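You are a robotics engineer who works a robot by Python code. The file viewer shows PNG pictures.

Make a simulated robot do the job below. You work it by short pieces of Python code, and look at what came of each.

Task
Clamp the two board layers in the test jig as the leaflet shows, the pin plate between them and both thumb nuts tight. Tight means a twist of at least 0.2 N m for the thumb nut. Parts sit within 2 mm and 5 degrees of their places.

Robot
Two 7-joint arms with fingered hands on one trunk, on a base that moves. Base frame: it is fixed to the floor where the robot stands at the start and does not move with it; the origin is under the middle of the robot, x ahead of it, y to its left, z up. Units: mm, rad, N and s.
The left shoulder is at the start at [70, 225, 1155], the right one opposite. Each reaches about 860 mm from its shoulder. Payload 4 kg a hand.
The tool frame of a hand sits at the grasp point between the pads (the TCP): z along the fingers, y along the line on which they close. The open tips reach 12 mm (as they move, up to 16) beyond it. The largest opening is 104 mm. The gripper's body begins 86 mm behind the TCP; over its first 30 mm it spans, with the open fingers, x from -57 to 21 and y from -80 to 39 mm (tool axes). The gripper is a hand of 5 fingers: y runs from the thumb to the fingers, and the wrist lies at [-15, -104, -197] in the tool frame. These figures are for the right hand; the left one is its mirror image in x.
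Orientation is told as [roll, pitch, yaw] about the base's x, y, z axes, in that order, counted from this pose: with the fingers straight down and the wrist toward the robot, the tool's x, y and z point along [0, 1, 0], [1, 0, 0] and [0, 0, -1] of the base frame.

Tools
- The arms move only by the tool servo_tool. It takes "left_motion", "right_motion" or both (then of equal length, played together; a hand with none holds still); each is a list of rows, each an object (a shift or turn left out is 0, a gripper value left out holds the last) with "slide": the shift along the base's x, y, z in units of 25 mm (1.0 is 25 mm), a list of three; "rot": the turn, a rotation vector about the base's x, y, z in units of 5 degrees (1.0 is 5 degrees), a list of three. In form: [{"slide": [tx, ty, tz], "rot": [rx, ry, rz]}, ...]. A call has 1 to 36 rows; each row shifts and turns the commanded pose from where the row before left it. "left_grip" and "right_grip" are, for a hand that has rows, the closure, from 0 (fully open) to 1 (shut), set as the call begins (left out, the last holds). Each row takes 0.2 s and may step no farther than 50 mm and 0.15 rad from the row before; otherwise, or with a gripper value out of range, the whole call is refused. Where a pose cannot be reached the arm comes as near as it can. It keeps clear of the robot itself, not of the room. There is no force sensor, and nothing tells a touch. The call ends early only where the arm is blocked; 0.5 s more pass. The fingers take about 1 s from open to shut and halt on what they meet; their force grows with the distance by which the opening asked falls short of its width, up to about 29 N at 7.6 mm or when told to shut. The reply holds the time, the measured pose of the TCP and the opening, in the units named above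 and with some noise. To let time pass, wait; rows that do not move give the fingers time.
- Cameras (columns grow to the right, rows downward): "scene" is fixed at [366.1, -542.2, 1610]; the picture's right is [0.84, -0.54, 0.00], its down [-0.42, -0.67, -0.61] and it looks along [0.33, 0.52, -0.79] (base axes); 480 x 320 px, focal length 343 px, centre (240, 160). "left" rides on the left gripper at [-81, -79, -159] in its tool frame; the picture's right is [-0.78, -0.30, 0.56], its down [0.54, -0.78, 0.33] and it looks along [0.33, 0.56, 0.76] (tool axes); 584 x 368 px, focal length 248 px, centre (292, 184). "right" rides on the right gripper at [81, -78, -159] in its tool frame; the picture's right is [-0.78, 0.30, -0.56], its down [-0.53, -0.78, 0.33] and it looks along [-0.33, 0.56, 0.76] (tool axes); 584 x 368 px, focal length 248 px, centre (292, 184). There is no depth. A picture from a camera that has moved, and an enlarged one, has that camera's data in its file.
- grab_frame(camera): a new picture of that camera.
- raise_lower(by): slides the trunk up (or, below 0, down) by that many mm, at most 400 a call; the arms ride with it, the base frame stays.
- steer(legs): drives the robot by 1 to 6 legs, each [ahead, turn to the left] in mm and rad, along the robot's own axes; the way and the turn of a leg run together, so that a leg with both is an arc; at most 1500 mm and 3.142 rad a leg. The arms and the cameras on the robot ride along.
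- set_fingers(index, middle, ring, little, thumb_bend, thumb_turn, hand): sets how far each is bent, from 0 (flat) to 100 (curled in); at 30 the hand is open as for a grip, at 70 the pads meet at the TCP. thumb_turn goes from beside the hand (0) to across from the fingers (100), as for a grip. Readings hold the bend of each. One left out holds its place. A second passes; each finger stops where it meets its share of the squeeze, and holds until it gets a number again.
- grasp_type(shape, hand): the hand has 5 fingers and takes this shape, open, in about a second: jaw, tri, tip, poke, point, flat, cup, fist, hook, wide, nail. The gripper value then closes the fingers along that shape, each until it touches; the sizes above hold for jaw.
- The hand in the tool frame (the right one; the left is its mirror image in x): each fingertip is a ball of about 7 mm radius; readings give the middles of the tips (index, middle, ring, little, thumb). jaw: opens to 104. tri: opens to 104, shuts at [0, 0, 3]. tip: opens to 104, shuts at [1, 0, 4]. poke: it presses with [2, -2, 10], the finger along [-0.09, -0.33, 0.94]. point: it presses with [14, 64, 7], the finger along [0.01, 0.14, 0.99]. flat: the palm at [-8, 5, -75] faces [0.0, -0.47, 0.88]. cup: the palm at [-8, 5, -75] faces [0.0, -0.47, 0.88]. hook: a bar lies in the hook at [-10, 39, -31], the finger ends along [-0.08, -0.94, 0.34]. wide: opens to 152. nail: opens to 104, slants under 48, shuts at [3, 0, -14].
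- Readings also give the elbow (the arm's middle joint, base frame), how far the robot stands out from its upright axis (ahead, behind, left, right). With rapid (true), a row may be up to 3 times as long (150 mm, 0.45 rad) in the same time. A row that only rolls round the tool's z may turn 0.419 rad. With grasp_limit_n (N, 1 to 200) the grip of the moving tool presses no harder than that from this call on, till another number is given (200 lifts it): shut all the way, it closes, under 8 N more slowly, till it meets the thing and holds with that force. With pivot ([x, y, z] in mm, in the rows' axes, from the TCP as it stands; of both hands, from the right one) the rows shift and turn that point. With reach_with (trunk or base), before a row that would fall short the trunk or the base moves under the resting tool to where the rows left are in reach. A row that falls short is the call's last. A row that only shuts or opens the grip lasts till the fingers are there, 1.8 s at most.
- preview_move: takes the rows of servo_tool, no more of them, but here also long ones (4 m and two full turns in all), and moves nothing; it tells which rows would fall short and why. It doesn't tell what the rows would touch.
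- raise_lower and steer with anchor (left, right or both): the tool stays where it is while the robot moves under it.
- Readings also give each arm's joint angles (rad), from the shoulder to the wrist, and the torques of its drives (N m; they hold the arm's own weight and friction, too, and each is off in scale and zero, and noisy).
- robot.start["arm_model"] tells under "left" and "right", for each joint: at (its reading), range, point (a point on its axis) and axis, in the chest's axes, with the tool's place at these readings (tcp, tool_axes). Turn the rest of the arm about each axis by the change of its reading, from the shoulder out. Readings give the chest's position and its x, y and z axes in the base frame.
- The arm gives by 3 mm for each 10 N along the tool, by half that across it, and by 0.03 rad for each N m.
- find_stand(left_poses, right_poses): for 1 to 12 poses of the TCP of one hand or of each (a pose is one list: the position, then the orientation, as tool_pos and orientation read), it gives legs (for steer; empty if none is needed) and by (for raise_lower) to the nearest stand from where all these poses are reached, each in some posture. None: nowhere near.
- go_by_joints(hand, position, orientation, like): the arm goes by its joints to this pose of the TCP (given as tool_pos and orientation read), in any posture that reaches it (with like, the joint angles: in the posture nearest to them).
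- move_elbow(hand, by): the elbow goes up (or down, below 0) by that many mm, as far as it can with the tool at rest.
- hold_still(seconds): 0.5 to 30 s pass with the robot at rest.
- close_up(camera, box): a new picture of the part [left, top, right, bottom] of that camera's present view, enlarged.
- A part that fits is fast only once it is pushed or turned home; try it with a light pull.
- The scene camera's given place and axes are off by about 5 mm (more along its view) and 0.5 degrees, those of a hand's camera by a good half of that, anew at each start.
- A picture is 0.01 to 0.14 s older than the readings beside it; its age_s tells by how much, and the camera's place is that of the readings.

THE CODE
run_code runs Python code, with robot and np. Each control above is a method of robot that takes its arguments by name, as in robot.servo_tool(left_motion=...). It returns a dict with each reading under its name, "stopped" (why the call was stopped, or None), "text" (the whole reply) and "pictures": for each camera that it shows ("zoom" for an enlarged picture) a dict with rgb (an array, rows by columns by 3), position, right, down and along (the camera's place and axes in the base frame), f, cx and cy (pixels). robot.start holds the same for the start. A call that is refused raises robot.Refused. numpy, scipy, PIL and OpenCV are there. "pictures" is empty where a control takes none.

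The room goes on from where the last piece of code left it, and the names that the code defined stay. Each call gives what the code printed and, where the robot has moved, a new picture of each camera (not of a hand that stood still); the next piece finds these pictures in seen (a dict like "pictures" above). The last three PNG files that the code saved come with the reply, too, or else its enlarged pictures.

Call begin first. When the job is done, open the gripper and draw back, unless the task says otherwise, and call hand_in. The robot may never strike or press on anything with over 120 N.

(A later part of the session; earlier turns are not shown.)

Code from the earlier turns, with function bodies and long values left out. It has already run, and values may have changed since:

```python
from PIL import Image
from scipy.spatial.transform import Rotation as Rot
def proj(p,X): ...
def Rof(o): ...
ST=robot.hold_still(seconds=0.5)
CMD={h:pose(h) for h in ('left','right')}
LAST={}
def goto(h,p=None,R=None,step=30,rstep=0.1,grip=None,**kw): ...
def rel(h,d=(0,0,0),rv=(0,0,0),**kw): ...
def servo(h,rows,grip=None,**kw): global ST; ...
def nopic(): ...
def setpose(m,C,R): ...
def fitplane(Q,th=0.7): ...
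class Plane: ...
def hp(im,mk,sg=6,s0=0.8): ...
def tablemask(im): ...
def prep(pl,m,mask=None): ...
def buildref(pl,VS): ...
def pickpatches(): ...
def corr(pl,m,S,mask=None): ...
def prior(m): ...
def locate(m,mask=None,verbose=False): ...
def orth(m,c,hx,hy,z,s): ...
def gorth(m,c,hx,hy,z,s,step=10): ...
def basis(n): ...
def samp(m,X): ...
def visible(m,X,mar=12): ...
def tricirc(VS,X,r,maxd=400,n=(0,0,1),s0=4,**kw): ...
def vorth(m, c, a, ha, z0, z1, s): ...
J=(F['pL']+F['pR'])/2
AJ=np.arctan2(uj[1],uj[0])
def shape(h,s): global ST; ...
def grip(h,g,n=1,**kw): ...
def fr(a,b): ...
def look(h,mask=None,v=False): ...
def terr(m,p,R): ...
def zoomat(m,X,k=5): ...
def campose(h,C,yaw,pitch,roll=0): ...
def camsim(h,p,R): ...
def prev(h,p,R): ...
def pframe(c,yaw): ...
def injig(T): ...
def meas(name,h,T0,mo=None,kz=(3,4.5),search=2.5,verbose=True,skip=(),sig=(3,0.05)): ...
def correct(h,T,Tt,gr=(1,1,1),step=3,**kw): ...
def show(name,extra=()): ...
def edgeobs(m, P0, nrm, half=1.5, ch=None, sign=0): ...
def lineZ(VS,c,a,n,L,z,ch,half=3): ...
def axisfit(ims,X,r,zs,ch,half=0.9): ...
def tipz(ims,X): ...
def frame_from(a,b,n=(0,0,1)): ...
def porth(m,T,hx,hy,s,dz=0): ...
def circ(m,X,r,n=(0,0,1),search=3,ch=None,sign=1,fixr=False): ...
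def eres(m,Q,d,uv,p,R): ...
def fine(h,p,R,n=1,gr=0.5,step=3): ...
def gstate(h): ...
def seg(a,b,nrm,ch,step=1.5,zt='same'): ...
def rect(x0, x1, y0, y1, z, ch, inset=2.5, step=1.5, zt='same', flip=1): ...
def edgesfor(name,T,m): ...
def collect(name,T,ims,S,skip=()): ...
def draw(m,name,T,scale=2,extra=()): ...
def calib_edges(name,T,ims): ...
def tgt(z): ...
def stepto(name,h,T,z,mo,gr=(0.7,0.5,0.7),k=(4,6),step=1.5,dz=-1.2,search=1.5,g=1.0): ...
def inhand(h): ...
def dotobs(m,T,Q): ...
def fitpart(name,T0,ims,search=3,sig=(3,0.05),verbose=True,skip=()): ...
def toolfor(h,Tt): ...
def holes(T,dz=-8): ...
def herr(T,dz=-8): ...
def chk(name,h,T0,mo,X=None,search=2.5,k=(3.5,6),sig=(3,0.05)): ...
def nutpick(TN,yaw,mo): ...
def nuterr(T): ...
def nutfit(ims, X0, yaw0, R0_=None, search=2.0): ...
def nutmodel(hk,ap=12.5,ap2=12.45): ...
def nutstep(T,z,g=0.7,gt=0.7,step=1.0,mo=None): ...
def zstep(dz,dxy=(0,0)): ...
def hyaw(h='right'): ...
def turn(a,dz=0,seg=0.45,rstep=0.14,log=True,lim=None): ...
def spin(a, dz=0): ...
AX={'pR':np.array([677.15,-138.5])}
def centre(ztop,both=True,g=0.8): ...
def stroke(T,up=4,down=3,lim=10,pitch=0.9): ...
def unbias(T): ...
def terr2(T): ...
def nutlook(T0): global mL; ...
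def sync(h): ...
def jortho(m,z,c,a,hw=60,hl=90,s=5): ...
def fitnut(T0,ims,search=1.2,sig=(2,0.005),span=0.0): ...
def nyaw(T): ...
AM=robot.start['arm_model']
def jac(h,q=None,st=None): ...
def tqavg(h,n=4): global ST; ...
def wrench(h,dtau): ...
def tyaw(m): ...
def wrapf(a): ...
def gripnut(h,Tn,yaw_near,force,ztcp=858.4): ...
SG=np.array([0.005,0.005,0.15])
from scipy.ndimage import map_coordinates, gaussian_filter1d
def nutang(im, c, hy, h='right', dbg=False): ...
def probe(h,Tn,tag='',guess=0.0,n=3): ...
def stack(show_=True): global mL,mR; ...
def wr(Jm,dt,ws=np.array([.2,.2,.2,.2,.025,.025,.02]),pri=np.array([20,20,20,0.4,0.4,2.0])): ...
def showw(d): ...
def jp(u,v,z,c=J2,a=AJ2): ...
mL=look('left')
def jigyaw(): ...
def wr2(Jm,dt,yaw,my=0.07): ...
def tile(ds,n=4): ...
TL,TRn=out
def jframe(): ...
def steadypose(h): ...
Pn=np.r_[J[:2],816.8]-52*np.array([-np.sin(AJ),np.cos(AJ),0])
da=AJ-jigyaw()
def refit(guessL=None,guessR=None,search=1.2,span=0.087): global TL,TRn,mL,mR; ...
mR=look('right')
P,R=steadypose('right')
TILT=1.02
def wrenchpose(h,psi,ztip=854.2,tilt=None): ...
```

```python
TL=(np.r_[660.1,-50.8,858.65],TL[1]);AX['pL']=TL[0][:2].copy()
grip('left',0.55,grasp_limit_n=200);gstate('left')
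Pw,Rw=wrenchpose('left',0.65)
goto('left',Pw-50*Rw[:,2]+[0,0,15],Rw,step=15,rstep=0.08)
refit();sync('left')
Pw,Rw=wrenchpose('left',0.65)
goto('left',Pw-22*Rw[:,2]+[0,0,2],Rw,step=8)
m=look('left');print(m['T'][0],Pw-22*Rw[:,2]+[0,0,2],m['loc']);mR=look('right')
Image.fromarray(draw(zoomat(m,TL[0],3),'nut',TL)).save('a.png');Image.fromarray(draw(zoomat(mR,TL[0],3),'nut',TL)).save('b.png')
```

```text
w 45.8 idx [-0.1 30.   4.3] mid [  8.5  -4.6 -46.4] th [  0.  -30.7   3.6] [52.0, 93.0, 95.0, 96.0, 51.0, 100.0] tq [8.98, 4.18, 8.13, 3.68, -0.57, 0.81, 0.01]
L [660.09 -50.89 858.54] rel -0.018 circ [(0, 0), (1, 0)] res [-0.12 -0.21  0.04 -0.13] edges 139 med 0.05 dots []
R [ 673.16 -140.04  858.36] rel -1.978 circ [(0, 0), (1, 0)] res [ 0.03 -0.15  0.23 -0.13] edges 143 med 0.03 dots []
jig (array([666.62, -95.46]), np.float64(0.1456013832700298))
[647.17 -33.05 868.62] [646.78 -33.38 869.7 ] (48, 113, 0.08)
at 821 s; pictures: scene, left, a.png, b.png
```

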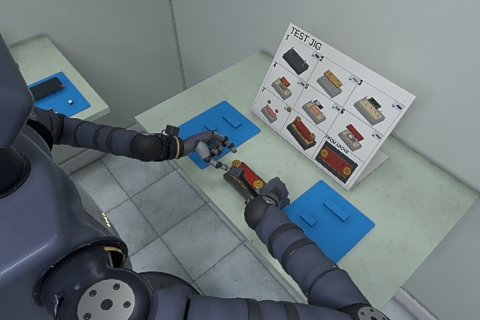

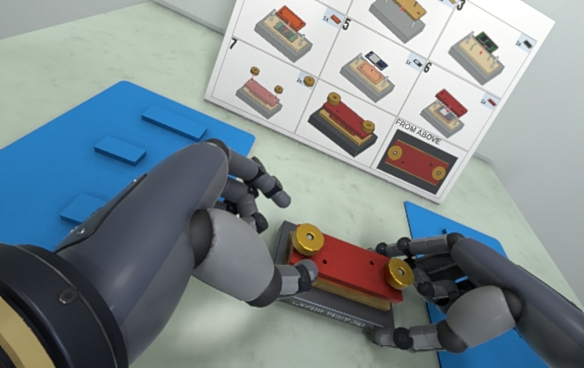

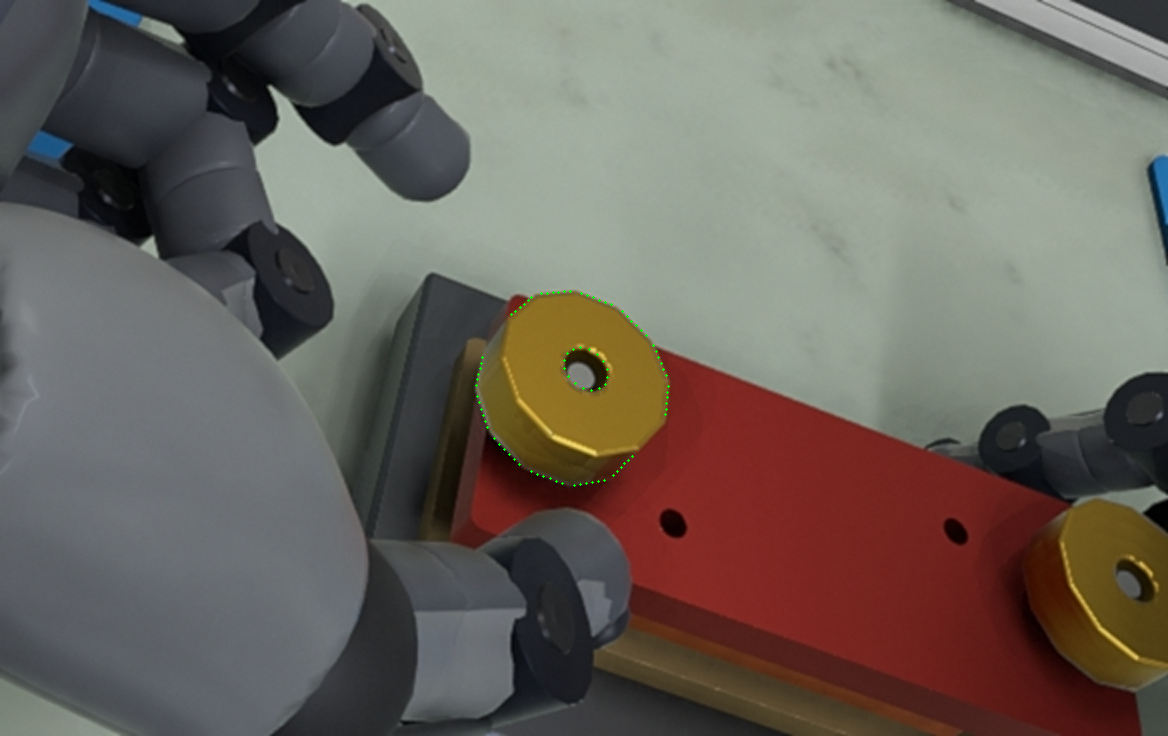

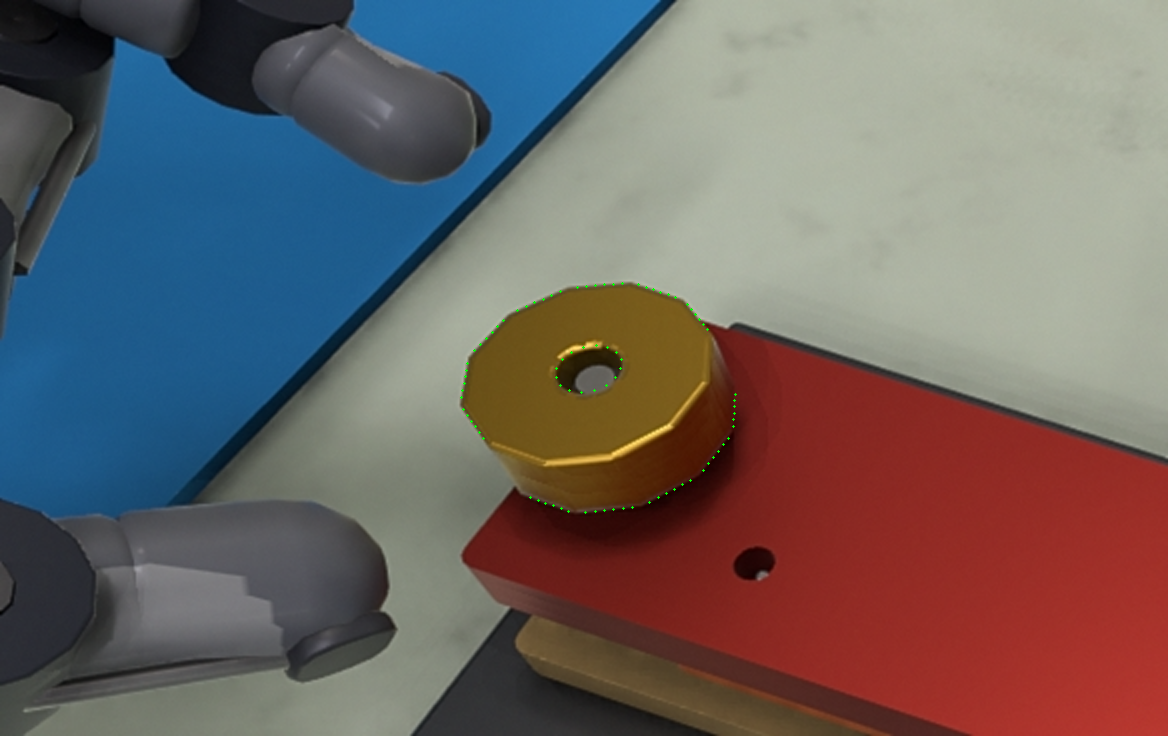

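```python
def nutang2(ims,c,psi):
    rs=np.arange(12.0,14.6,0.04);ys=np.arange(-np.pi/12,np.pi/12,0.005);sc=np.zeros(len(ys));best=[]
    off=np.arange(-0.6,0.61,0.04)[:,None,None];sl=np.arange(-0.6,0.61,0.1)[None,:,None]
    for im in ims:
        rgb=np.asarray(im['rgb']).astype(float);v=im['position']-c;pc=np.arctan2(v[1],v[0])
        for c0 in (90,270):
            ph=psi+np.radians(c0+np.arange(-38,38,1.0));cs=np.cos(ph-pc);near=cs.mean()>0
            ph=ph[(cs>0.3) if near else (cs<-0.3)]
            if len(ph)<35: continue
            z=-9.3 if near else -0.3
            X=np.stack([c[0]+np.outer(np.cos(ph),rs),c[1]+np.outer(np.sin(ph),rs),np.full((len(ph),len(rs)),c[2]+z)],-1)
            uv=proj(im,X.reshape(-1,3))-0.5
            P=np.log(12+np.stack([map_coordinates(rgb[...,k],[uv[:,1],uv[:,0]],order=1).reshape(len(ph),len(rs)) for k in range(3)],-1))
            G=np.linalg.norm(gaussian_filter1d(P,2.0,axis=1,order=1),axis=2);G=G/(G.max(1,keepdims=True)+1e-3)
            s=np.zeros(len(ys));t=ph-ph.mean()
            for i,y in enumerate(ys):
                k=np.clip(np.round(((13.0/np.cos(wrapf(ph-y)))[None,None,:]+off+sl*t[None,None,:]-rs[0])/0.04).astype(int),0,len(rs)-1)
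                s[i]=G[np.arange(len(ph))[None,None,:],k].sum(2).max()
            sc+=s;best.append(ys[np.argmax(gaussian_filter1d(s,3,mode='wrap'))])
    y=ys[np.argmax(gaussian_filter1d(sc,3,mode='wrap'))]
    return y,wrapf(np.array(best)-y)
def tipmid(m): return m['T'][0]+3.8*m['T'][1][:,2]
def swingto(h,psi,d=(0,0,0),rstep=0.04):
    p,R=CMD[h];c=p+3.8*R[:,2]+np.array(d);Rn=Rot.from_euler('z',psi-hyaw(h)).as_matrix()@R
    return goto(h,c-3.8*Rn[:,2],Rn,rstep=rstep,step=2)
BASE={}
def dryrun(h,psis,ztip=854.2):
    c=np.r_[AX['pL' if h=='left' else 'pR'],ztip];BASE[h]=[]
    swingto(h,psis[0]+0.04)
    for psi in psis:
        swingto(h,psi);m=look(h);tau=tqavg(h,5)
        BASE[h].append(dict(psi=psi,tau=tau,err=tipmid(m)-c,lag=tyaw(m)-psi,q=np.array(ST[h+'_joint angles'])))
        print('%.2f'%psi,'err',tipmid(m)-c,'lag %.4f'%(tyaw(m)-psi),'tau',tau,'elb',ST[h+'_elbow'])
sync('left')
goto('left',Pw-8*Rw[:,2]+[0,0,1],Rw,step=5)
fine('left',Pw,Rw,step=3)
m=LAST['left'];mR=look('right')
ims=[zoomat(m,TL[0],5),zoomat(mR,TL[0],5)]
print(nutang2(ims,TL[0],0.65),wrapf(nyaw(TL)))
Image.fromarray(draw(ims[0],'nut',TL)).save('a.png');Image.fromarray(draw(ims[1],'nut',TL)).save('b.png')
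PSI=0.65-np.arange(0,11)*0.1047
dryrun('left',PSI)
```

```text
fine (41, 103, 0.07) remaining [ 0.52 -0.65 -0.07] [-1.54  5.49  0.36]
(np.float64(0.13320061220085094), array([ 0.02,  0.  ,  0.  , -0.02])) 0.12760224960381367
0.65 err [0.35 1.17 0.12] lag 0.0008 tau [ 5.93  3.69  5.72  6.49 -0.84  0.71 -0.03] elb [283.5, 273.4, 905.4]
0.55 err [ 0.31  1.61 -0.04] lag 0.0030 tau [ 6.37  4.23  6.19  6.18 -0.74  0.72 -0.02] elb [283.8, 291.3, 916.6]
0.44 err [0.2  1.37 0.02] lag -0.0039 tau [ 6.95  4.67  6.78  6.03 -0.63  0.77 -0.04] elb [289.0, 310.2, 939.2]
0.34 err [-0.26  0.57 -0.65] lag -0.0018 tau [ 7.23  4.79  7.31  5.58 -0.56  0.86 -0.02] elb [302.9, 320.5, 954.6]
0.23 err [-0.13  0.28 -0.44] lag 0.0011 tau [ 7.9   5.06  7.71  5.29 -0.42  0.92 -0.03] elb [311.5, 331.2, 977.0]
0.13 err [-0.75  0.69 -0.86] lag -0.0004 tau [ 8.54  4.73  8.04  4.56 -0.31  0.99 -0.03] elb [333.8, 343.5, 998.9]
0.02 err [-0.27  0.02  0.53] lag 0.0011 tau [ 9.45  3.86  8.33  3.97 -0.18  1.03 -0.03] elb [353.3, 350.3, 1035.0]
-0.08 err [-0.66  0.97 -0.86] lag -0.0009 tau [10.78  1.95  8.46  2.9  -0.1   1.07 -0.02] elb [388.4, 346.1, 1083.8]
-0.19 err [-0.09 -0.13 -0.02] lag 0.0007 tau [11.62  0.86  8.26  1.84 -0.01  1.01 -0.03] elb [420.2, 334.4, 1126.2]
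-0.29 err [ 0.24  1.12 -0.88] lag -0.0010 tau [12.66  0.2   7.9   1.07  0.12  0.94 -0.03] elb [442.7, 312.8, 1148.1]
-0.40 err [-0.89  1.17 -0.63] lag -0.0019 tau [13.57  0.23  7.72  0.55  0.28  0.85 -0.05] elb [459.2, 302.3, 1156.3]
at 862 s; pictures: scene, left, a.png, b.png
```

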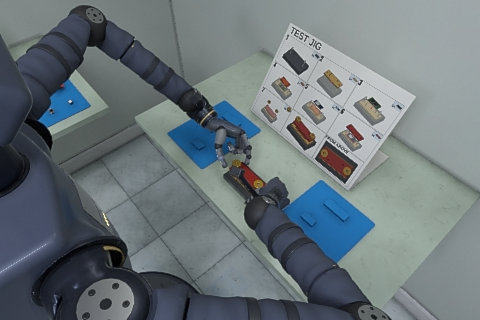

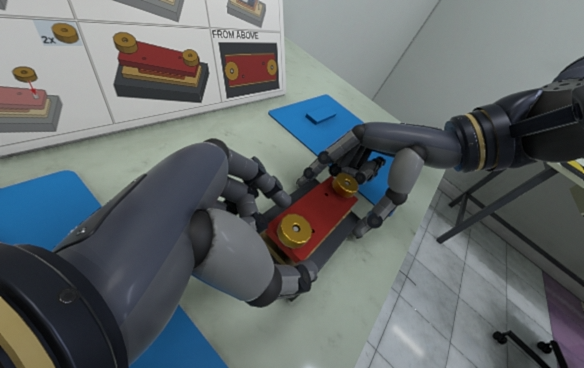

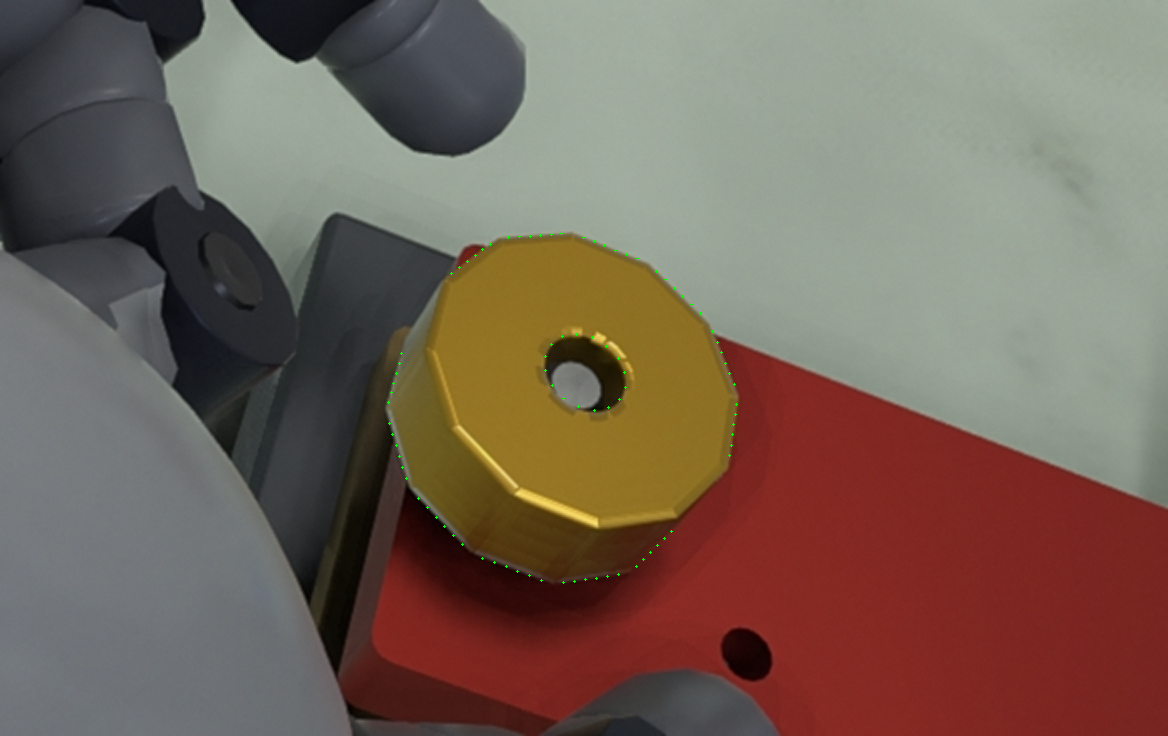

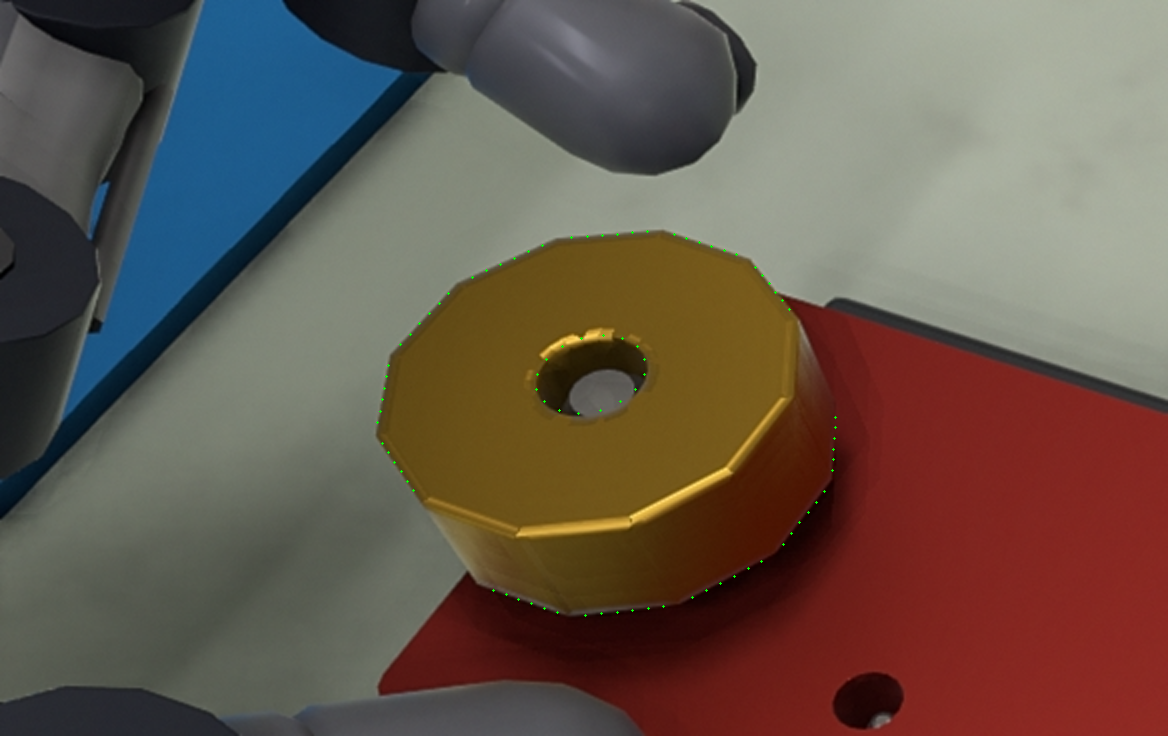

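```python
WL=[]
def wprobe(h,tag,guess=0.0,n=4,relook=False):
    global TL,TRn,mL,mR
    o='right' if h=='left' else 'left';Tn=TL if h=='left' else TRn
    m=look(h);mo=look(o) if relook else LAST[o]
    ims=[zoomat(m,Tn[0],6),zoomat(mo,Tn[0],6)];y0=nyaw(Tn)
    Tq=fitnut((Tn[0],Rot.from_euler('z',y0+guess).as_matrix()),ims[:1],sig=(0.7,SG),search=1.2)
    c=np.r_[Tq[0][:2],Tn[0][2]]
    v=Tq[0]-ims[0]['position'];c=ims[0]['position']+v*(Tn[0][2]-ims[0]['position'][2])/v[2]
    ya,b=nutang2(ims,c,tyaw(m));y=y0+guess+wrapf(ya-y0-guess)
    Tq=(c,Rot.from_euler('z',y).as_matrix())
    if h=='left': TL=Tq
    else: TRn=Tq
    tau=tqavg(h,n);e=tipmid(m)-np.r_[c[:2],854.2];ps=tyaw(m)
    eh=np.array([e[:2]@[np.cos(ps),np.sin(ps)],e[:2]@[-np.sin(ps),np.cos(ps)],e[2]])
    d=dict(h=h,tag=tag,cy=hyaw(h),ty=ps,ny=y,tau=tau,J=jac(h)[0],p=c,tool=m['T'][0],w=ST[h+'_width'],tips=np.array(ST[h+'_fingertips']),ims=ims,im=ims[0],eh=eh,q=np.array(ST[h+'_joint angles']),chest=np.array(ST['chest axes']),T=Tq,tauo=np.array(ST[o+'_joint torques']))
    WL.append(d)
    print('%s psi %.3f nut %.3f d %.3f (%.2f) pos %s off %s w %.1f tau %s'%(tag,d['cy'],y,y-y0,np.abs(b).max(),c[:2],eh,d['w'],tau))
    return d
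def wshow():
    d=WL[-1];Image.fromarray(draw(d['ims'][0],'nut',d['T'])).save('a.png');Image.fromarray(draw(d['ims'][1],'nut',d['T'])).save('b.png')
def wstart(h,psi_near,force):
    Tn=TL if h=='left' else TRn;psi=psi_near+wrapf(nyaw(Tn)-psi_near)
    swingto(h,psi+0.1,rstep=0.06);swingto(h,psi+0.05)
    m=look(h);e=np.r_[Tn[0][:2],854.2]-tipmid(m);swingto(h,psi,0.8*e)
    d=wprobe(h,'open',relook=True)
    grip(h,1.0,grasp_limit_n=force);servo(h,[{'slide':[0,0,0]}]*2)
    return wprobe(h,'shut')
def wturn(h,n,step=0.1047,guess=-0.07):
    for i in range(n):
        p0=WL[-1]['p'];swingto(h,hyaw(h)-step);d=wprobe(h,'t%d'%i,guess)
        if np.linalg.norm(d['eh'][:2])>3.0 or np.linalg.norm(d['p']-p0)>1.5 or d['w']<14: print('halt');break
TL=(np.r_[TL[0][:2],858.6],TL[1])
wstart('left',0.65,22)
wturn('left',3)
wshow()
```

```text
open psi 0.651 nut 0.133 d 0.006 (0.02) pos [660.18 -50.94] off [-0.41 -0.12 -0.32] w 47.5 tau [ 5.66  3.53  5.64  6.61 -0.79  0.73 -0.04]
shut psi 0.651 nut 0.148 d 0.015 (0.01) pos [660.06 -50.97] off [-0.16  0.58 -0.62] w 21.6 tau [ 7.21  2.43  6.7   7.75 -1.22  1.35  0.09]
t0 psi 0.547 nut 0.153 d 0.005 (0.03) pos [660.04 -50.98] off [ 0.26  0.61 -0.84] w 19.8 tau [ 8.34  3.18  7.68  8.39 -1.06  1.46  0.2 ]
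t1 psi 0.442 nut 0.153 d 0.000 (0.02) pos [660.03 -50.96] off [ 0.49  0.39 -0.05] w 20.3 tau [ 8.06  3.94  7.69  7.48 -0.75  1.32  0.11]
t2 psi 0.337 nut 0.093 d -0.060 (0.03) pos [660.12 -51.03] off [0.05 0.18 0.38] w 20.1 tau [ 8.38  3.99  8.15  7.26 -0.57  1.56  0.06]
at 884 s; pictures: scene, left, a.png, b.png
```

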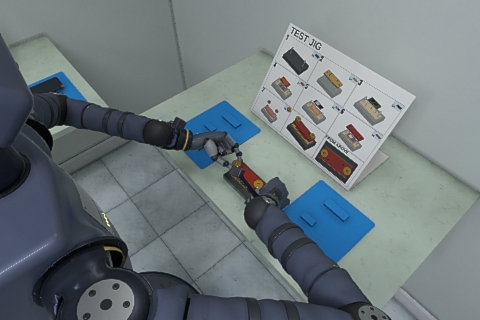

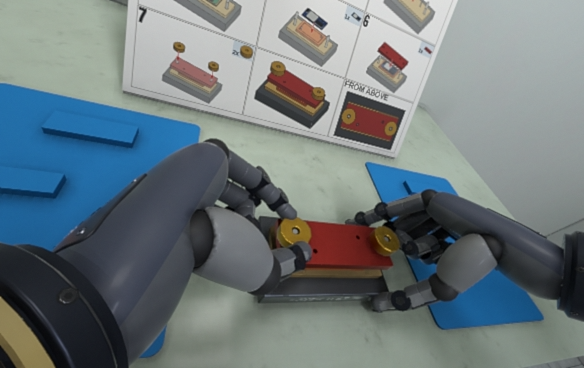

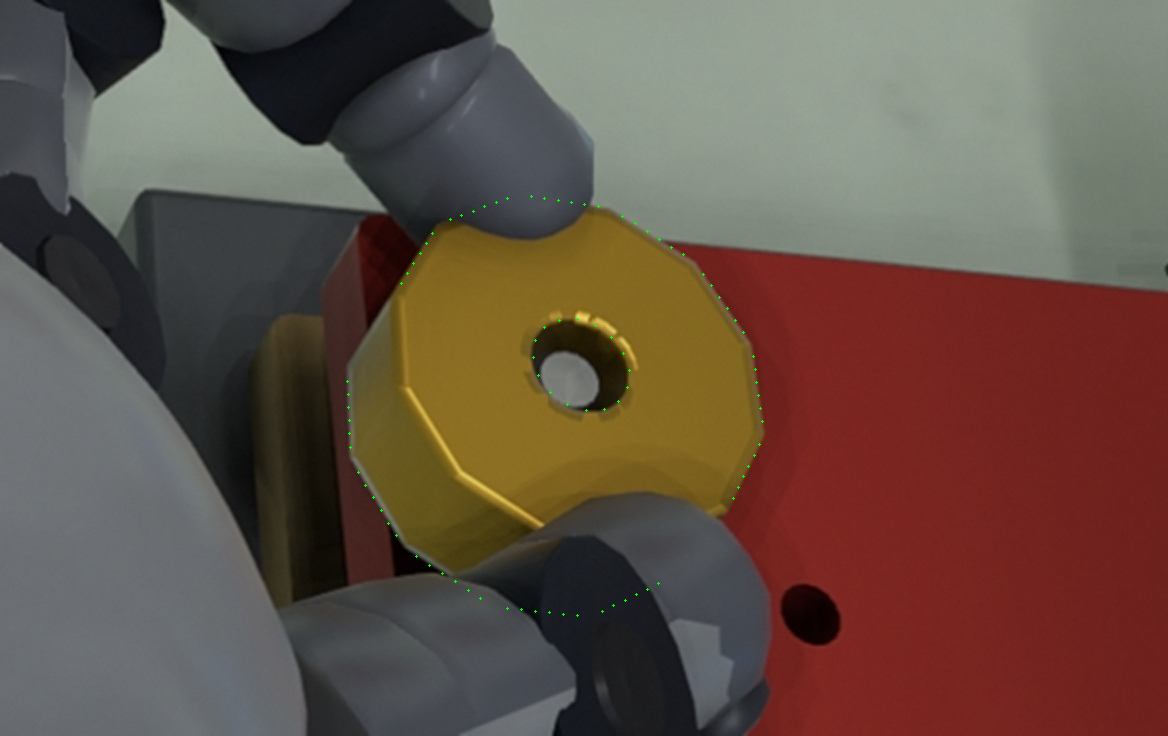

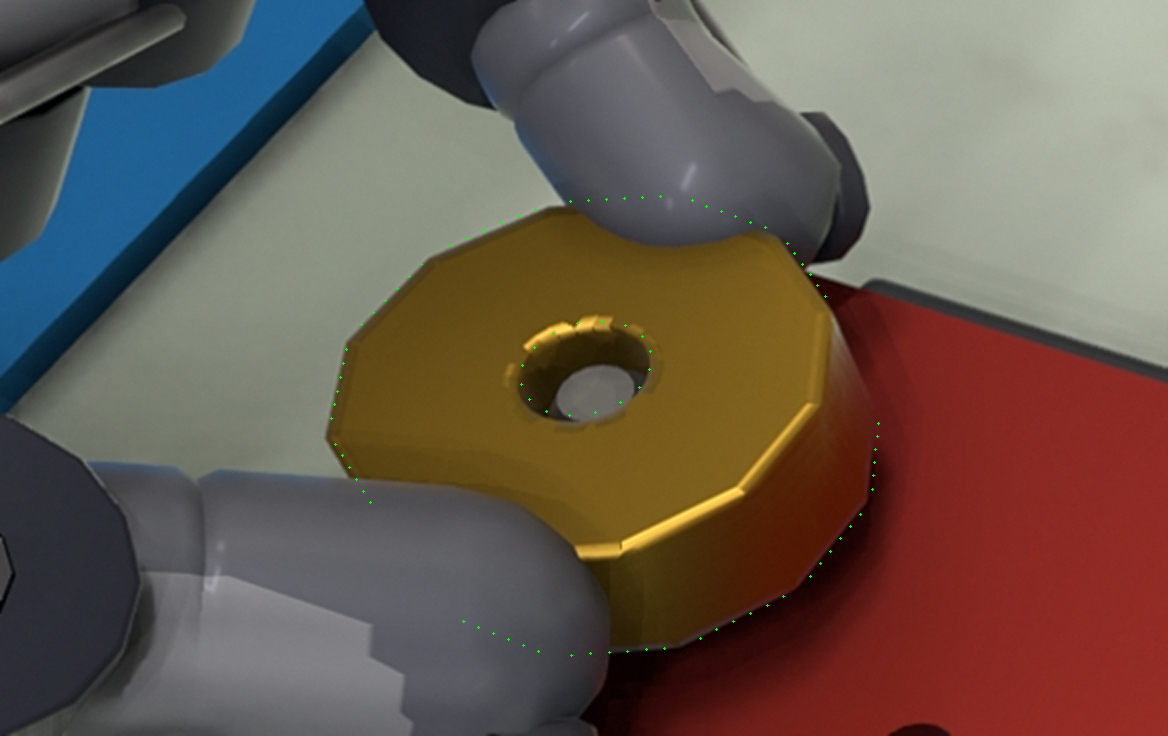

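```python
def gravreg(h,q):
    A=AM[h];R=np.eye(3);t=np.zeros(3);ax=[];pt=[];Rs=[]
    for i in range(7):
        a=np.array(A['axis'][i]);p=np.array(A['point'][i]);ax.append(R@a);pt.append((R@p+t)/1000)
        Ri=Rot.from_rotvec(a*(q[i]-A['at'][i])).as_matrix();t=R@(p-Ri@p)+t;R=R@Ri;Rs.append(R)
    g=np.array([0,0,9.81]);Y=np.zeros((7,28))
    for j in range(7):
        for i in range(j,7):
            Y[j,4*i]=ax[j]@np.cross(pt[i]-pt[j],g)
            Y[j,4*i+1:4*i+4]=[ax[j]@np.cross(Rs[i][:,k],g)*0.1 for k in range(3)]
    return Y
GW=np.array([.2,.2,.2,.15,.025,.025,.02]);GM={}
def gfit(h,data):
    Y=np.array([gravreg(h,d['q']) for d in data]);tau=np.array([d['tau'] for d in data]);s=np.ones(7)
    for it in range(15):
        A=np.concatenate([Y*s[None,:,None],np.tile(np.eye(7),(len(data),1,1))],2)/GW[None,:,None]
        A=np.vstack([A.reshape(-1,35),np.diag(np.r_[np.full(28,1/3.),1/(GW*8)])]);x=np.linalg.lstsq(A,np.r_[(tau/GW).ravel(),np.zeros(35)],rcond=None)[0]
        g=Y@x[:28];s=((g*(tau-x[28:])/GW**2).sum(0)+1/0.05**2)/((g*g/GW**2).sum(0)+1/0.05**2)
    GM[h]=(x,s);r=tau-(Y@x[:28])*s-x[28:];print('scales',s,'rms',r.std(0));return r
def gpred(h,q): x,s=GM[h];return (gravreg(h,q)@x[:28])*s+x[28:]
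def west(d):
    h=d['h'];dt=(d['tau']-gpred(h,d['q']))/GM[h][1];ws=np.array([.3,.3,.3,.25,.04,.04,.025]);ps=d['ty']
    ey=np.array([np.cos(ps),np.sin(ps),0]);ex=np.array([-np.sin(ps),np.cos(ps),0])
    P=np.zeros((6,6));P[:3,:3]=np.eye(3)/20;P[3,3:]=ex/0.15;P[4,3:]=ey/0.04;P[5,5]=1/3.
    A=np.vstack([d['J']/ws[:,None],P]);w=np.linalg.lstsq(A,np.r_[dt/ws,np.zeros(6)],rcond=None)[0]
    Mz=w[5]+np.cross((d['tool']-d['p'])/1000,w[:3])[2]
    return np.array([w[:3]@ey,w[:3]@ex,w[2],w[3:]@ey,w[3:]@ex,Mz]),np.sqrt(np.diag(np.linalg.inv(A.T@A)))[5],np.linalg.norm((d['J']@w-dt)/ws)
r=gfit('left',BASE['left']+[WL[0]]);print(r)
wturn('left',4)
for d in WL: w,s,r=west(d);print(d['tag'],'nut %.2f'%d['ny'],w,'sd %.2f res %.1f'%(s,r),d['tips'][[0,4]].ravel())
wshow()
```

```text
scales [1. 1. 1. 1. 1. 1. 1.] rms [0.11 0.08 0.06 0.06 0.01 0.01 0.01]
[[-0.06  0.03 -0.09  0.05 -0.02  0.02 -0.  ]
 [ 0.05  0.02 -0.07 -0.07  0.01 -0.01  0.01]
 [ 0.15  0.03  0.04  0.08  0.02 -0.01 -0.01]
 [-0.04 -0.13  0.13 -0.06 -0.02  0.02  0.01]
 [ 0.07  0.1   0.1   0.05  0.    0.02 -0.  ]
 [-0.02  0.04 -0.01 -0.13 -0.    0.01 -0.  ]
 [ 0.02  0.02 -0.05 -0.01  0.01 -0.01 -0.  ]
 [ 0.12 -0.2  -0.03  0.03  0.    0.01  0.02]
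 [-0.17  0.02  0.01 -0.01 -0.01 -0.01  0.  ]
 [-0.12 -0.01 -0.01  0.06 -0.01 -0.01  0.  ]
 [ 0.14  0.1  -0.02 -0.01  0.02 -0.02 -0.02]
 [-0.16 -0.01  0.01  0.05  0.01 -0.   -0.  ]]
t0 psi 0.232 nut 0.013 d -0.080 (0.01) pos [660.14 -51.  ] off [-0.02  0.35 -0.02] w 20.4 tau [ 7.82  4.82  7.6   5.92 -0.34  1.18 -0.04]
t1 psi 0.128 nut -0.077 d -0.090 (0.01) pos [660.12 -51.01] off [-0.17  0.07  0.01] w 20.4 tau [ 8.43  4.35  7.65  5.75 -0.17  1.3  -0.05]
t2 psi 0.023 nut -0.167 d -0.090 (0.04) pos [660.1  -50.99] off [-0.03  0.04  0.1 ] w 20.5 tau [ 9.98  3.79  8.76  4.8  -0.11  1.4  -0.03]
t3 psi -0.082 nut -0.265 d -0.099 (0.09) pos [660.13 -50.93] off [0.   0.15 0.25] w 20.5 tau [11.44  2.27  8.94  2.98 -0.09  1.3  -0.01]
open nut 0.13 [-0.25  0.27  0.06 -0.   -0.01  0.01] sd 0.16 res 0.4 [ -0.1  30.    4.3   0.  -30.7   3.6]
shut nut 0.15 [ 0.44 -2.28  2.94 -0.01 -0.07  0.09] sd 0.16 res 1.3 [ -1.2  17.5   3.6  -0.6 -17.1   1.6]
t0 nut 0.15 [-0.33  0.01  5.07  0.    0.05  0.07] sd 0.15 res 0.6 [  0.1  15.4   4.5  -0.7 -18.3   2.1]
t1 nut 0.15 [-0.2   0.15  3.42  0.01  0.07 -0.04] sd 0.15 res 0.8 [ -1.4  15.7   2.6  -0.9 -17.4   1.8]
t2 nut 0.09 [-0.68 -0.36  3.4   0.    0.02 -0.07] sd 0.15 res 0.6 [ -1.4  15.7   2.6  -0.9 -17.4   1.8]
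t0 nut 0.01 [-1.06  0.39  0.99 -0.    0.02 -0.11] sd 0.17 res 0.3 [ -1.4  15.7   2.6  -0.9 -17.4   1.8]
t1 nut -0.08 [-1.67 -0.06  0.93  0.    0.05 -0.15] sd 0.19 res 0.5 [ -1.4  15.7   2.6  -0.9 -17.4   1.8]
t2 nut -0.17 [-0.56  0.4   1.71  0.    0.1  -0.27] sd 0.23 res 1.0 [ -1.4  15.7   2.6  -0.9 -17.4   1.8]
t3 nut -0.27 [-0.05  0.67  1.36  0.    0.03 -0.09] sd 0.26 res 0.8 [ -1.4  15.7   2.6  -0.9 -17.4   1.8]
at 896 s; pictures: scene, left, a.png, b.png
```

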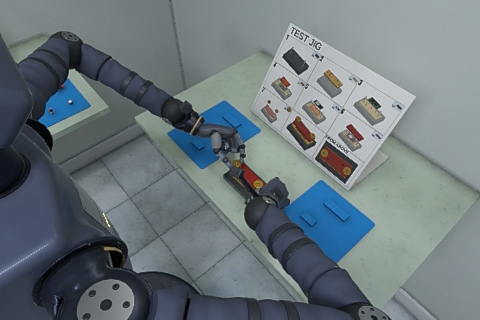

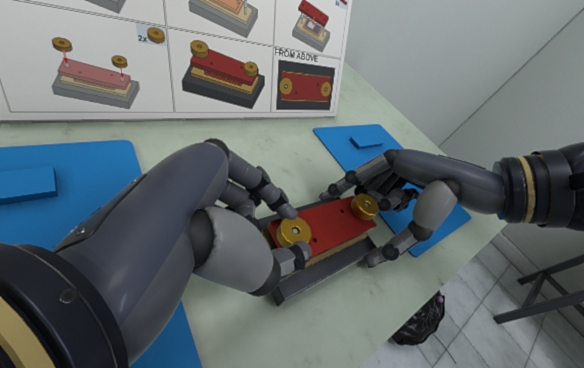

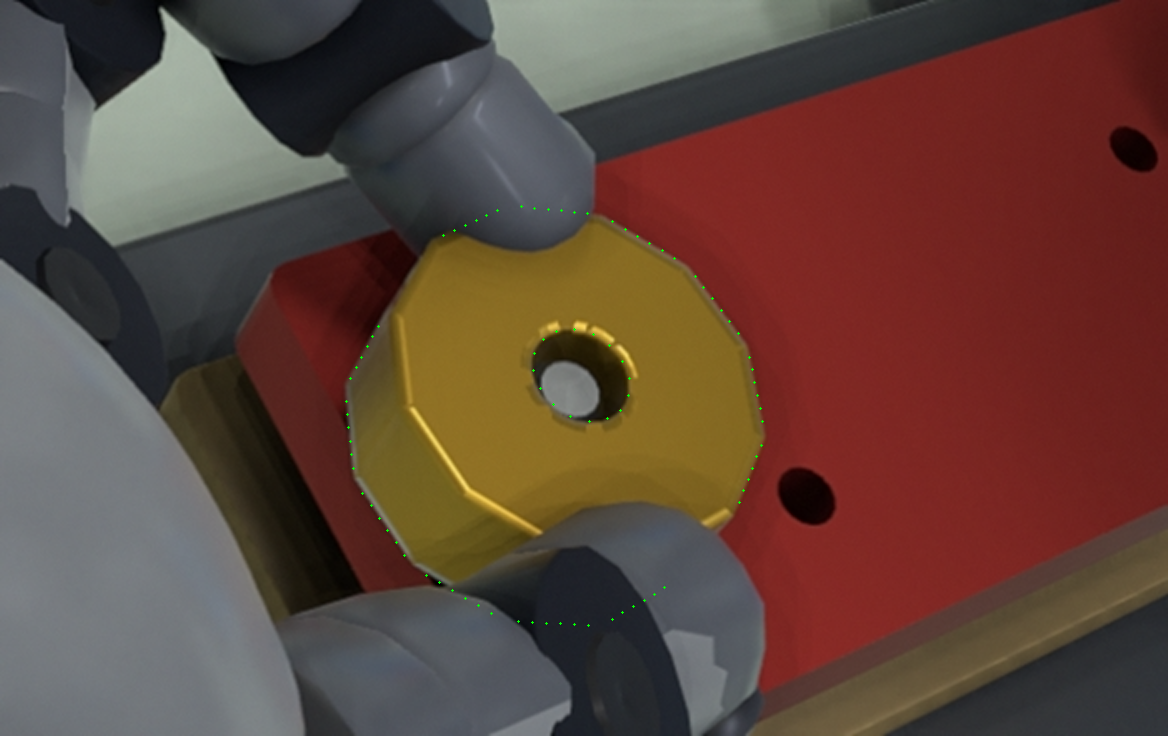

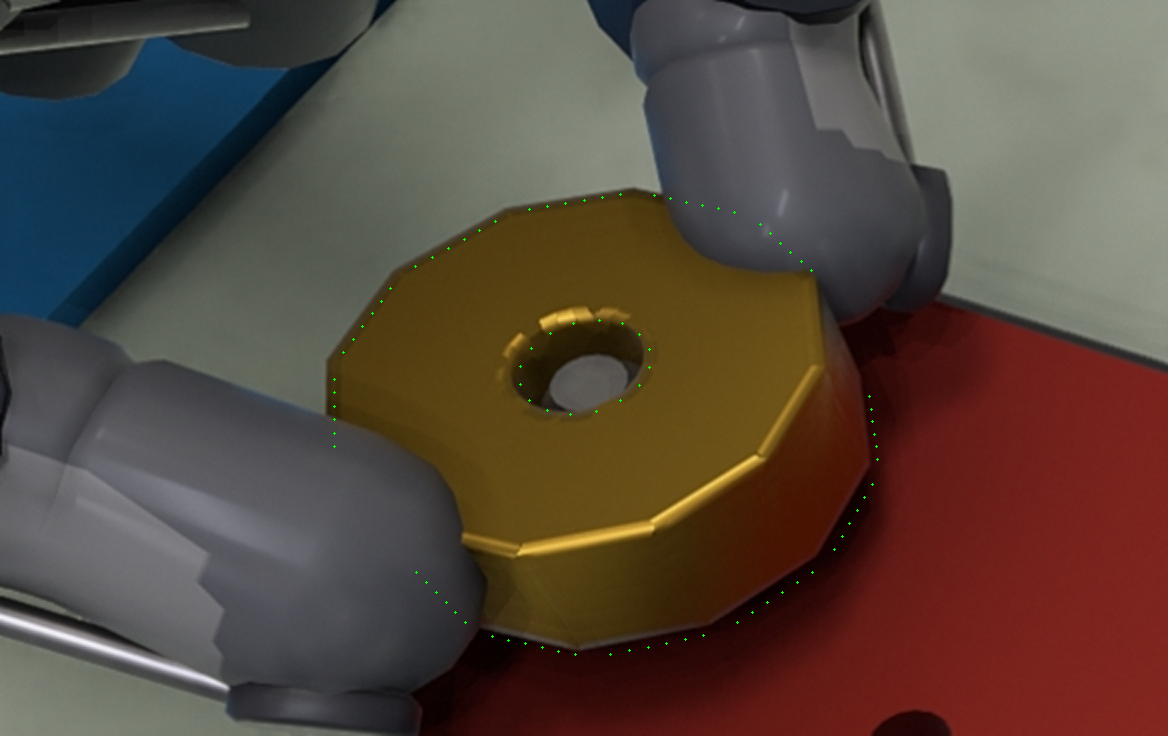

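```python
n0=len(WL)
wturn('left',3,guess=-0.09)
grip('left',0.55);wprobe('left','rel',relook=True)
for d in WL[n0:]: w,s,r=west(d);print(d['tag'],'nut %.2f'%d['ny'],w,'sd %.2f res %.1f'%(s,r),d['tips'][[0,4]].ravel())
swingto('left',0.2,rstep=0.06)
refit();Tr,out=stack()
```

```text
t0 psi -0.186 nut -0.370 d -0.105 (0.15) pos [660.16 -50.91] off [-0.1  -0.06  0.46] w 20.4 tau [12.13  0.27  8.77  2.61 -0.05  1.52 -0.02]
t1 psi -0.291 nut -0.435 d -0.065 (0.04) pos [660.2  -50.97] off [-0.31  0.44  0.8 ] w 20.0 tau [13.82  0.27  8.89  1.43  0.2   1.66  0.02]
t2 psi -0.396 nut -0.540 d -0.105 (0.10) pos [660.41 -50.82] off [-0.17  0.28  0.11] w 20.0 tau [13.27 -0.11  7.51  1.    0.11  1.17 -0.06]
rel psi -0.396 nut -0.520 d 0.020 (0.03) pos [660.42 -50.84] off [-0.85  0.03 -0.67] w 47.3 tau [13.22 -0.06  7.75  0.41  0.24  0.87 -0.03]
t0 nut -0.37 [-1.11 -0.61  1.74 -0.   -0.   -0.11] sd 0.19 res 0.4 [ -1.4  15.7   2.6  -0.9 -17.4   1.8]
t1 nut -0.44 [-1.72  0.53  3.52 -0.   -0.04 -0.04] sd 0.16 res 0.5 [ -1.4  15.7   2.6  -0.9 -17.4   1.8]
t2 nut -0.54 [-1.54 -0.22  0.55 -0.    0.   -0.06] sd 0.15 res 0.1 [ -1.4  15.7   2.6  -0.9 -17.4   1.8]
rel nut -0.52 [ 0.02 -0.19 -0.23 -0.    0.    0.  ] sd 0.15 res 0.8 [ -0.9  29.4   3.7   0.3 -31.    2.9]
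L [660.36 -50.88 858.54] rel -0.675 circ [(0, 0), (1, 0)] res [-0.06 -0.26  0.02 -0.17] edges 142 med 0.04 dots []
R [ 674.   -139.92  858.39] rel -1.972 circ [(0, 0)] res [ 0.08 -0.14] edges 143 med 0.03 dots []
jig (array([667.18, -95.4 ]), np.float64(0.15206290085753782))
red [667.19 -95.73 844.19] rpy [  1.82   0.54 152.01] z at L/R 844.27 844.1 circ [(0, 2), (0, 3), (1, 2), (1, 3)] res [ 0.02 -0.03 -0.01 -0.03  0.01  0.03  0.    0.03] edges 0 med 0.00 dots []
L [660.38 -50.84 858.53] yaw -0.522 circ [(0, 0), (1, 0)] res [-0.06 -0.25  0.03 -0.16] edges 142 med 0.05 dots []
R [ 674.05 -139.92  858.37] yaw -1.821 circ [(0, 0)] res [ 0.07 -0.14] edges 144 med 0.03 dots []
at 912 s; pictures: scene, left, a.png, b.png
```

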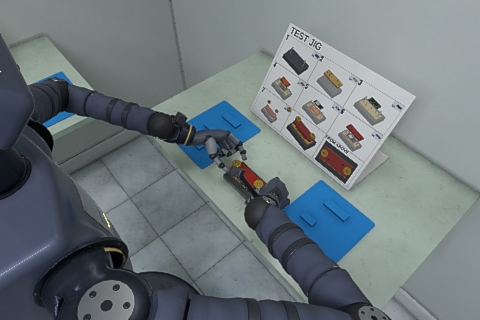

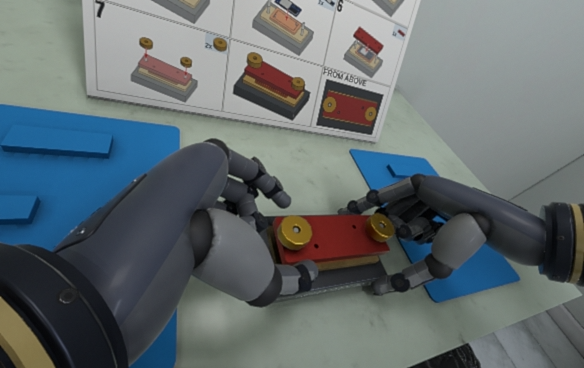

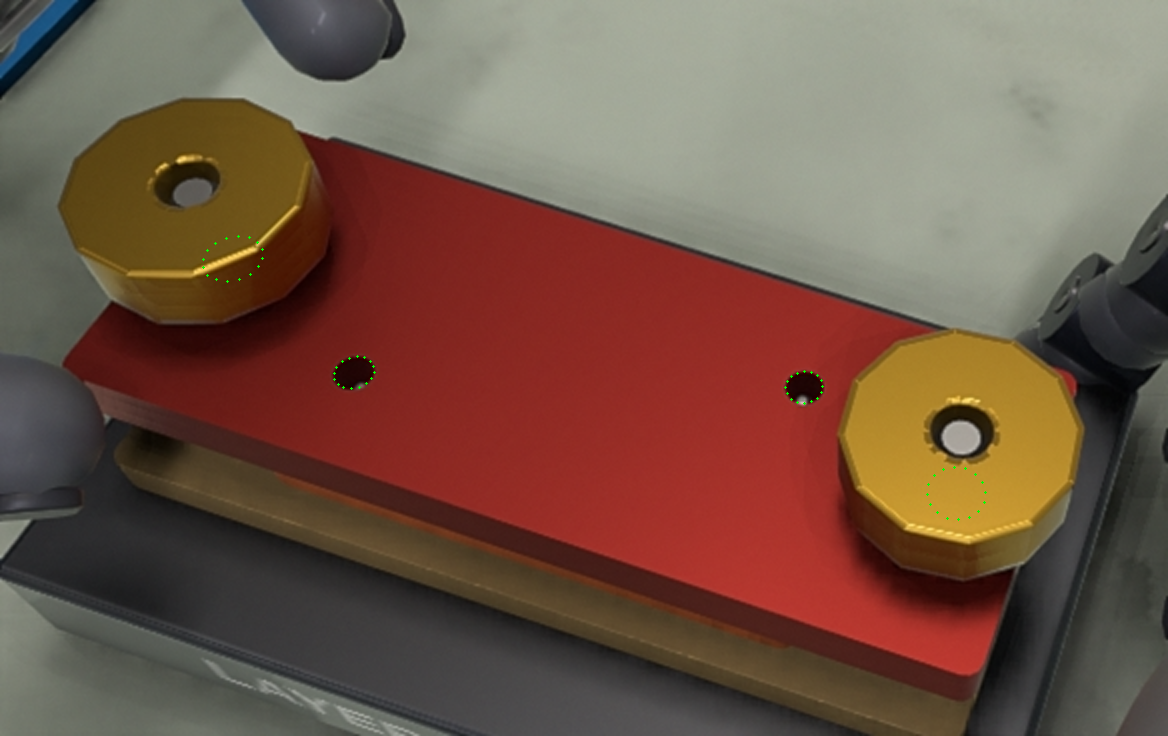

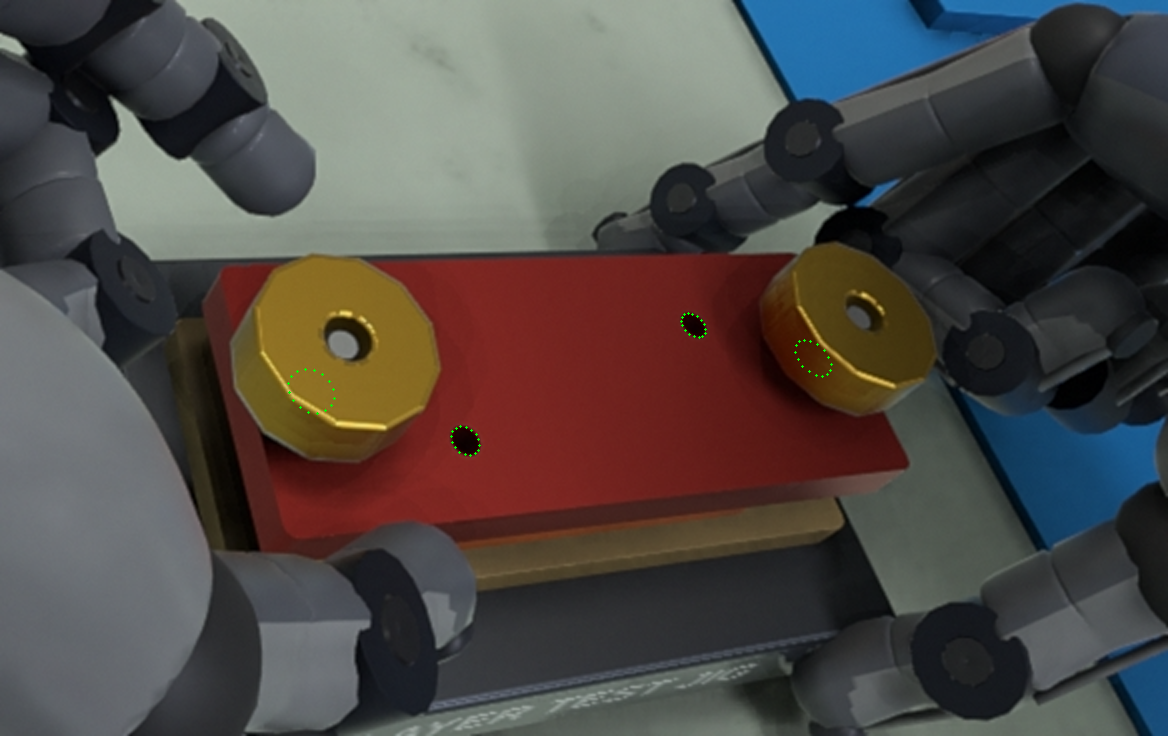

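```python
def wstroke(h,force,psi0=0.6,n=5,step=0.2,guess=-0.15):
    global TL,TRn
    n0=len(WL);wstart(h,psi0,force)
    for i in range(n):
        p0=WL[-1]['p'];swingto(h,hyaw(h)-step,rstep=0.05);d=wprobe(h,'t%d'%i,guess if i else -0.03)
        if np.linalg.norm(d['eh'][:2])>3.0 or np.linalg.norm(d['p']-p0)>1.5 or d['w']<14: print('halt');break
    wshow()
    grip(h,0.55);wprobe(h,'rel',relook=True)
    gfit(h,BASE[h]+[d for d in WL if d['h']==h and d['tag']=='open'])
    for d in WL[n0:]: w,s,r=west(d);print(d['tag'],'nut %.2f'%d['ny'],'windup %.2f'%(d['ny']-WL[n0]['ny']-d['ty']+WL[n0]['ty']),w,'sd %.2f res %.1f'%(s,r),d['tips'][[0,4]].ravel())
TL=(np.r_[out[0][0][:2],858.5],out[0][1]);TRn=out[1]
wstroke('left',24)
```

```text
open psi 0.525 nut -0.515 d 0.007 (0.01) pos [660.34 -50.84] off [0.31 0.21 0.35] w 47.3 tau [ 6.21  4.03  6.3   6.1  -0.7   0.79 -0.04]
shut psi 0.525 nut -0.520 d -0.005 (0.01) pos [660.3  -50.84] off [0.13 0.02 0.17] w 17.8 tau [ 6.5   4.11  6.56  6.02 -0.84  0.69 -0.01]
t0 psi 0.325 nut -0.605 d -0.085 (0.01) pos [660.28 -50.92] off [ 0.38  0.1  -0.22] w 17.5 tau [ 7.7   4.22  7.5   6.28 -0.43  1.22 -0.01]
t1 psi 0.125 nut -0.780 d -0.175 (0.02) pos [660.35 -50.88] off [ 0.79 -0.08 -0.59] w 18.4 tau [ 8.37  3.6   7.44  6.24 -0.14  1.44 -0.04]
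t2 psi -0.075 nut -0.969 d -0.189 (0.02) pos [660.43 -50.88] off [ 0.65 -0.02 -0.33] w 18.5 tau [11.07  1.6   9.07  4.51 -0.08  1.61  0.  ]
t3 psi -0.275 nut -1.144 d -0.175 (0.01) pos [660.38 -50.84] off [ 0.83 -0.   -0.43] w 18.6 tau [12.57 -0.25  7.87  1.95 -0.07  1.36 -0.07]
t4 psi -0.475 nut -1.328 d -0.184 (0.02) pos [660.38 -50.88] off [ 0.71  0.18 -0.07] w 18.4 tau [15.14 -0.45  8.57  0.28  0.51  1.61  0.04]
rel psi -0.475 nut -1.343 d -0.015 (0.01) pos [660.44 -50.8 ] off [0.37 0.13 0.6 ] w 47.5 tau [13.97 -0.1   7.43 -0.08  0.36  0.83 -0.02]
scales [1. 1. 1. 1. 1. 1. 1.] rms [0.1  0.1  0.06 0.07 0.01 0.01 0.01]
open nut -0.52 windup 0.00 [ 0.27 -0.64 -0.36 -0.   -0.01  0.01] sd 0.15 res 0.5 [ -0.9  29.4   3.7   0.3 -31.    2.9]
shut nut -0.52 windup -0.00 [ 0.69 -0.64 -0.18  0.   -0.07  0.13] sd 0.15 res 0.4 [ -1.2  16.4   3.4  -1.8 -17.6   2. ]
t0 nut -0.61 windup 0.11 [ 0.18 -0.9   0.95  0.    0.09 -0.18] sd 0.15 res 0.9 [ -0.9  14.8   4.2  -1.8 -16.9   1.4]
t1 nut -0.78 windup 0.13 [-2.13 -1.55  0.77  0.   -0.   -0.04] sd 0.19 res 0.6 [ -1.4  14.7   2.7  -2.3 -17.5   2.8]
t2 nut -0.97 windup 0.14 [-1.73 -0.74  2.29  0.01  0.04 -0.13] sd 0.27 res 0.9 [ -1.4  14.7   2.7  -1.3 -17.5   3.1]
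t3 nut -1.14 windup 0.17 [-1.82 -0.67  0.85  0.   -0.02 -0.07] sd 0.16 res 0.4 [ -1.6  14.7   3.7  -2.2 -17.5   2.9]
t4 nut -1.33 windup 0.19 [-0.76 -0.34  3.43 -0.01  0.03 -0.17] sd 0.15 res 0.9 [ -0.4  13.2   3.2  -0.8 -17.8   2.7]
rel nut -1.34 windup 0.18 [-0.3  -0.07 -0.08  0.   -0.01  0.07] sd 0.15 res 0.5 [ -0.1  29.9   4.    0.1 -32.5   1.9]
at 942 s; pictures: scene, left, a.png, b.png
```

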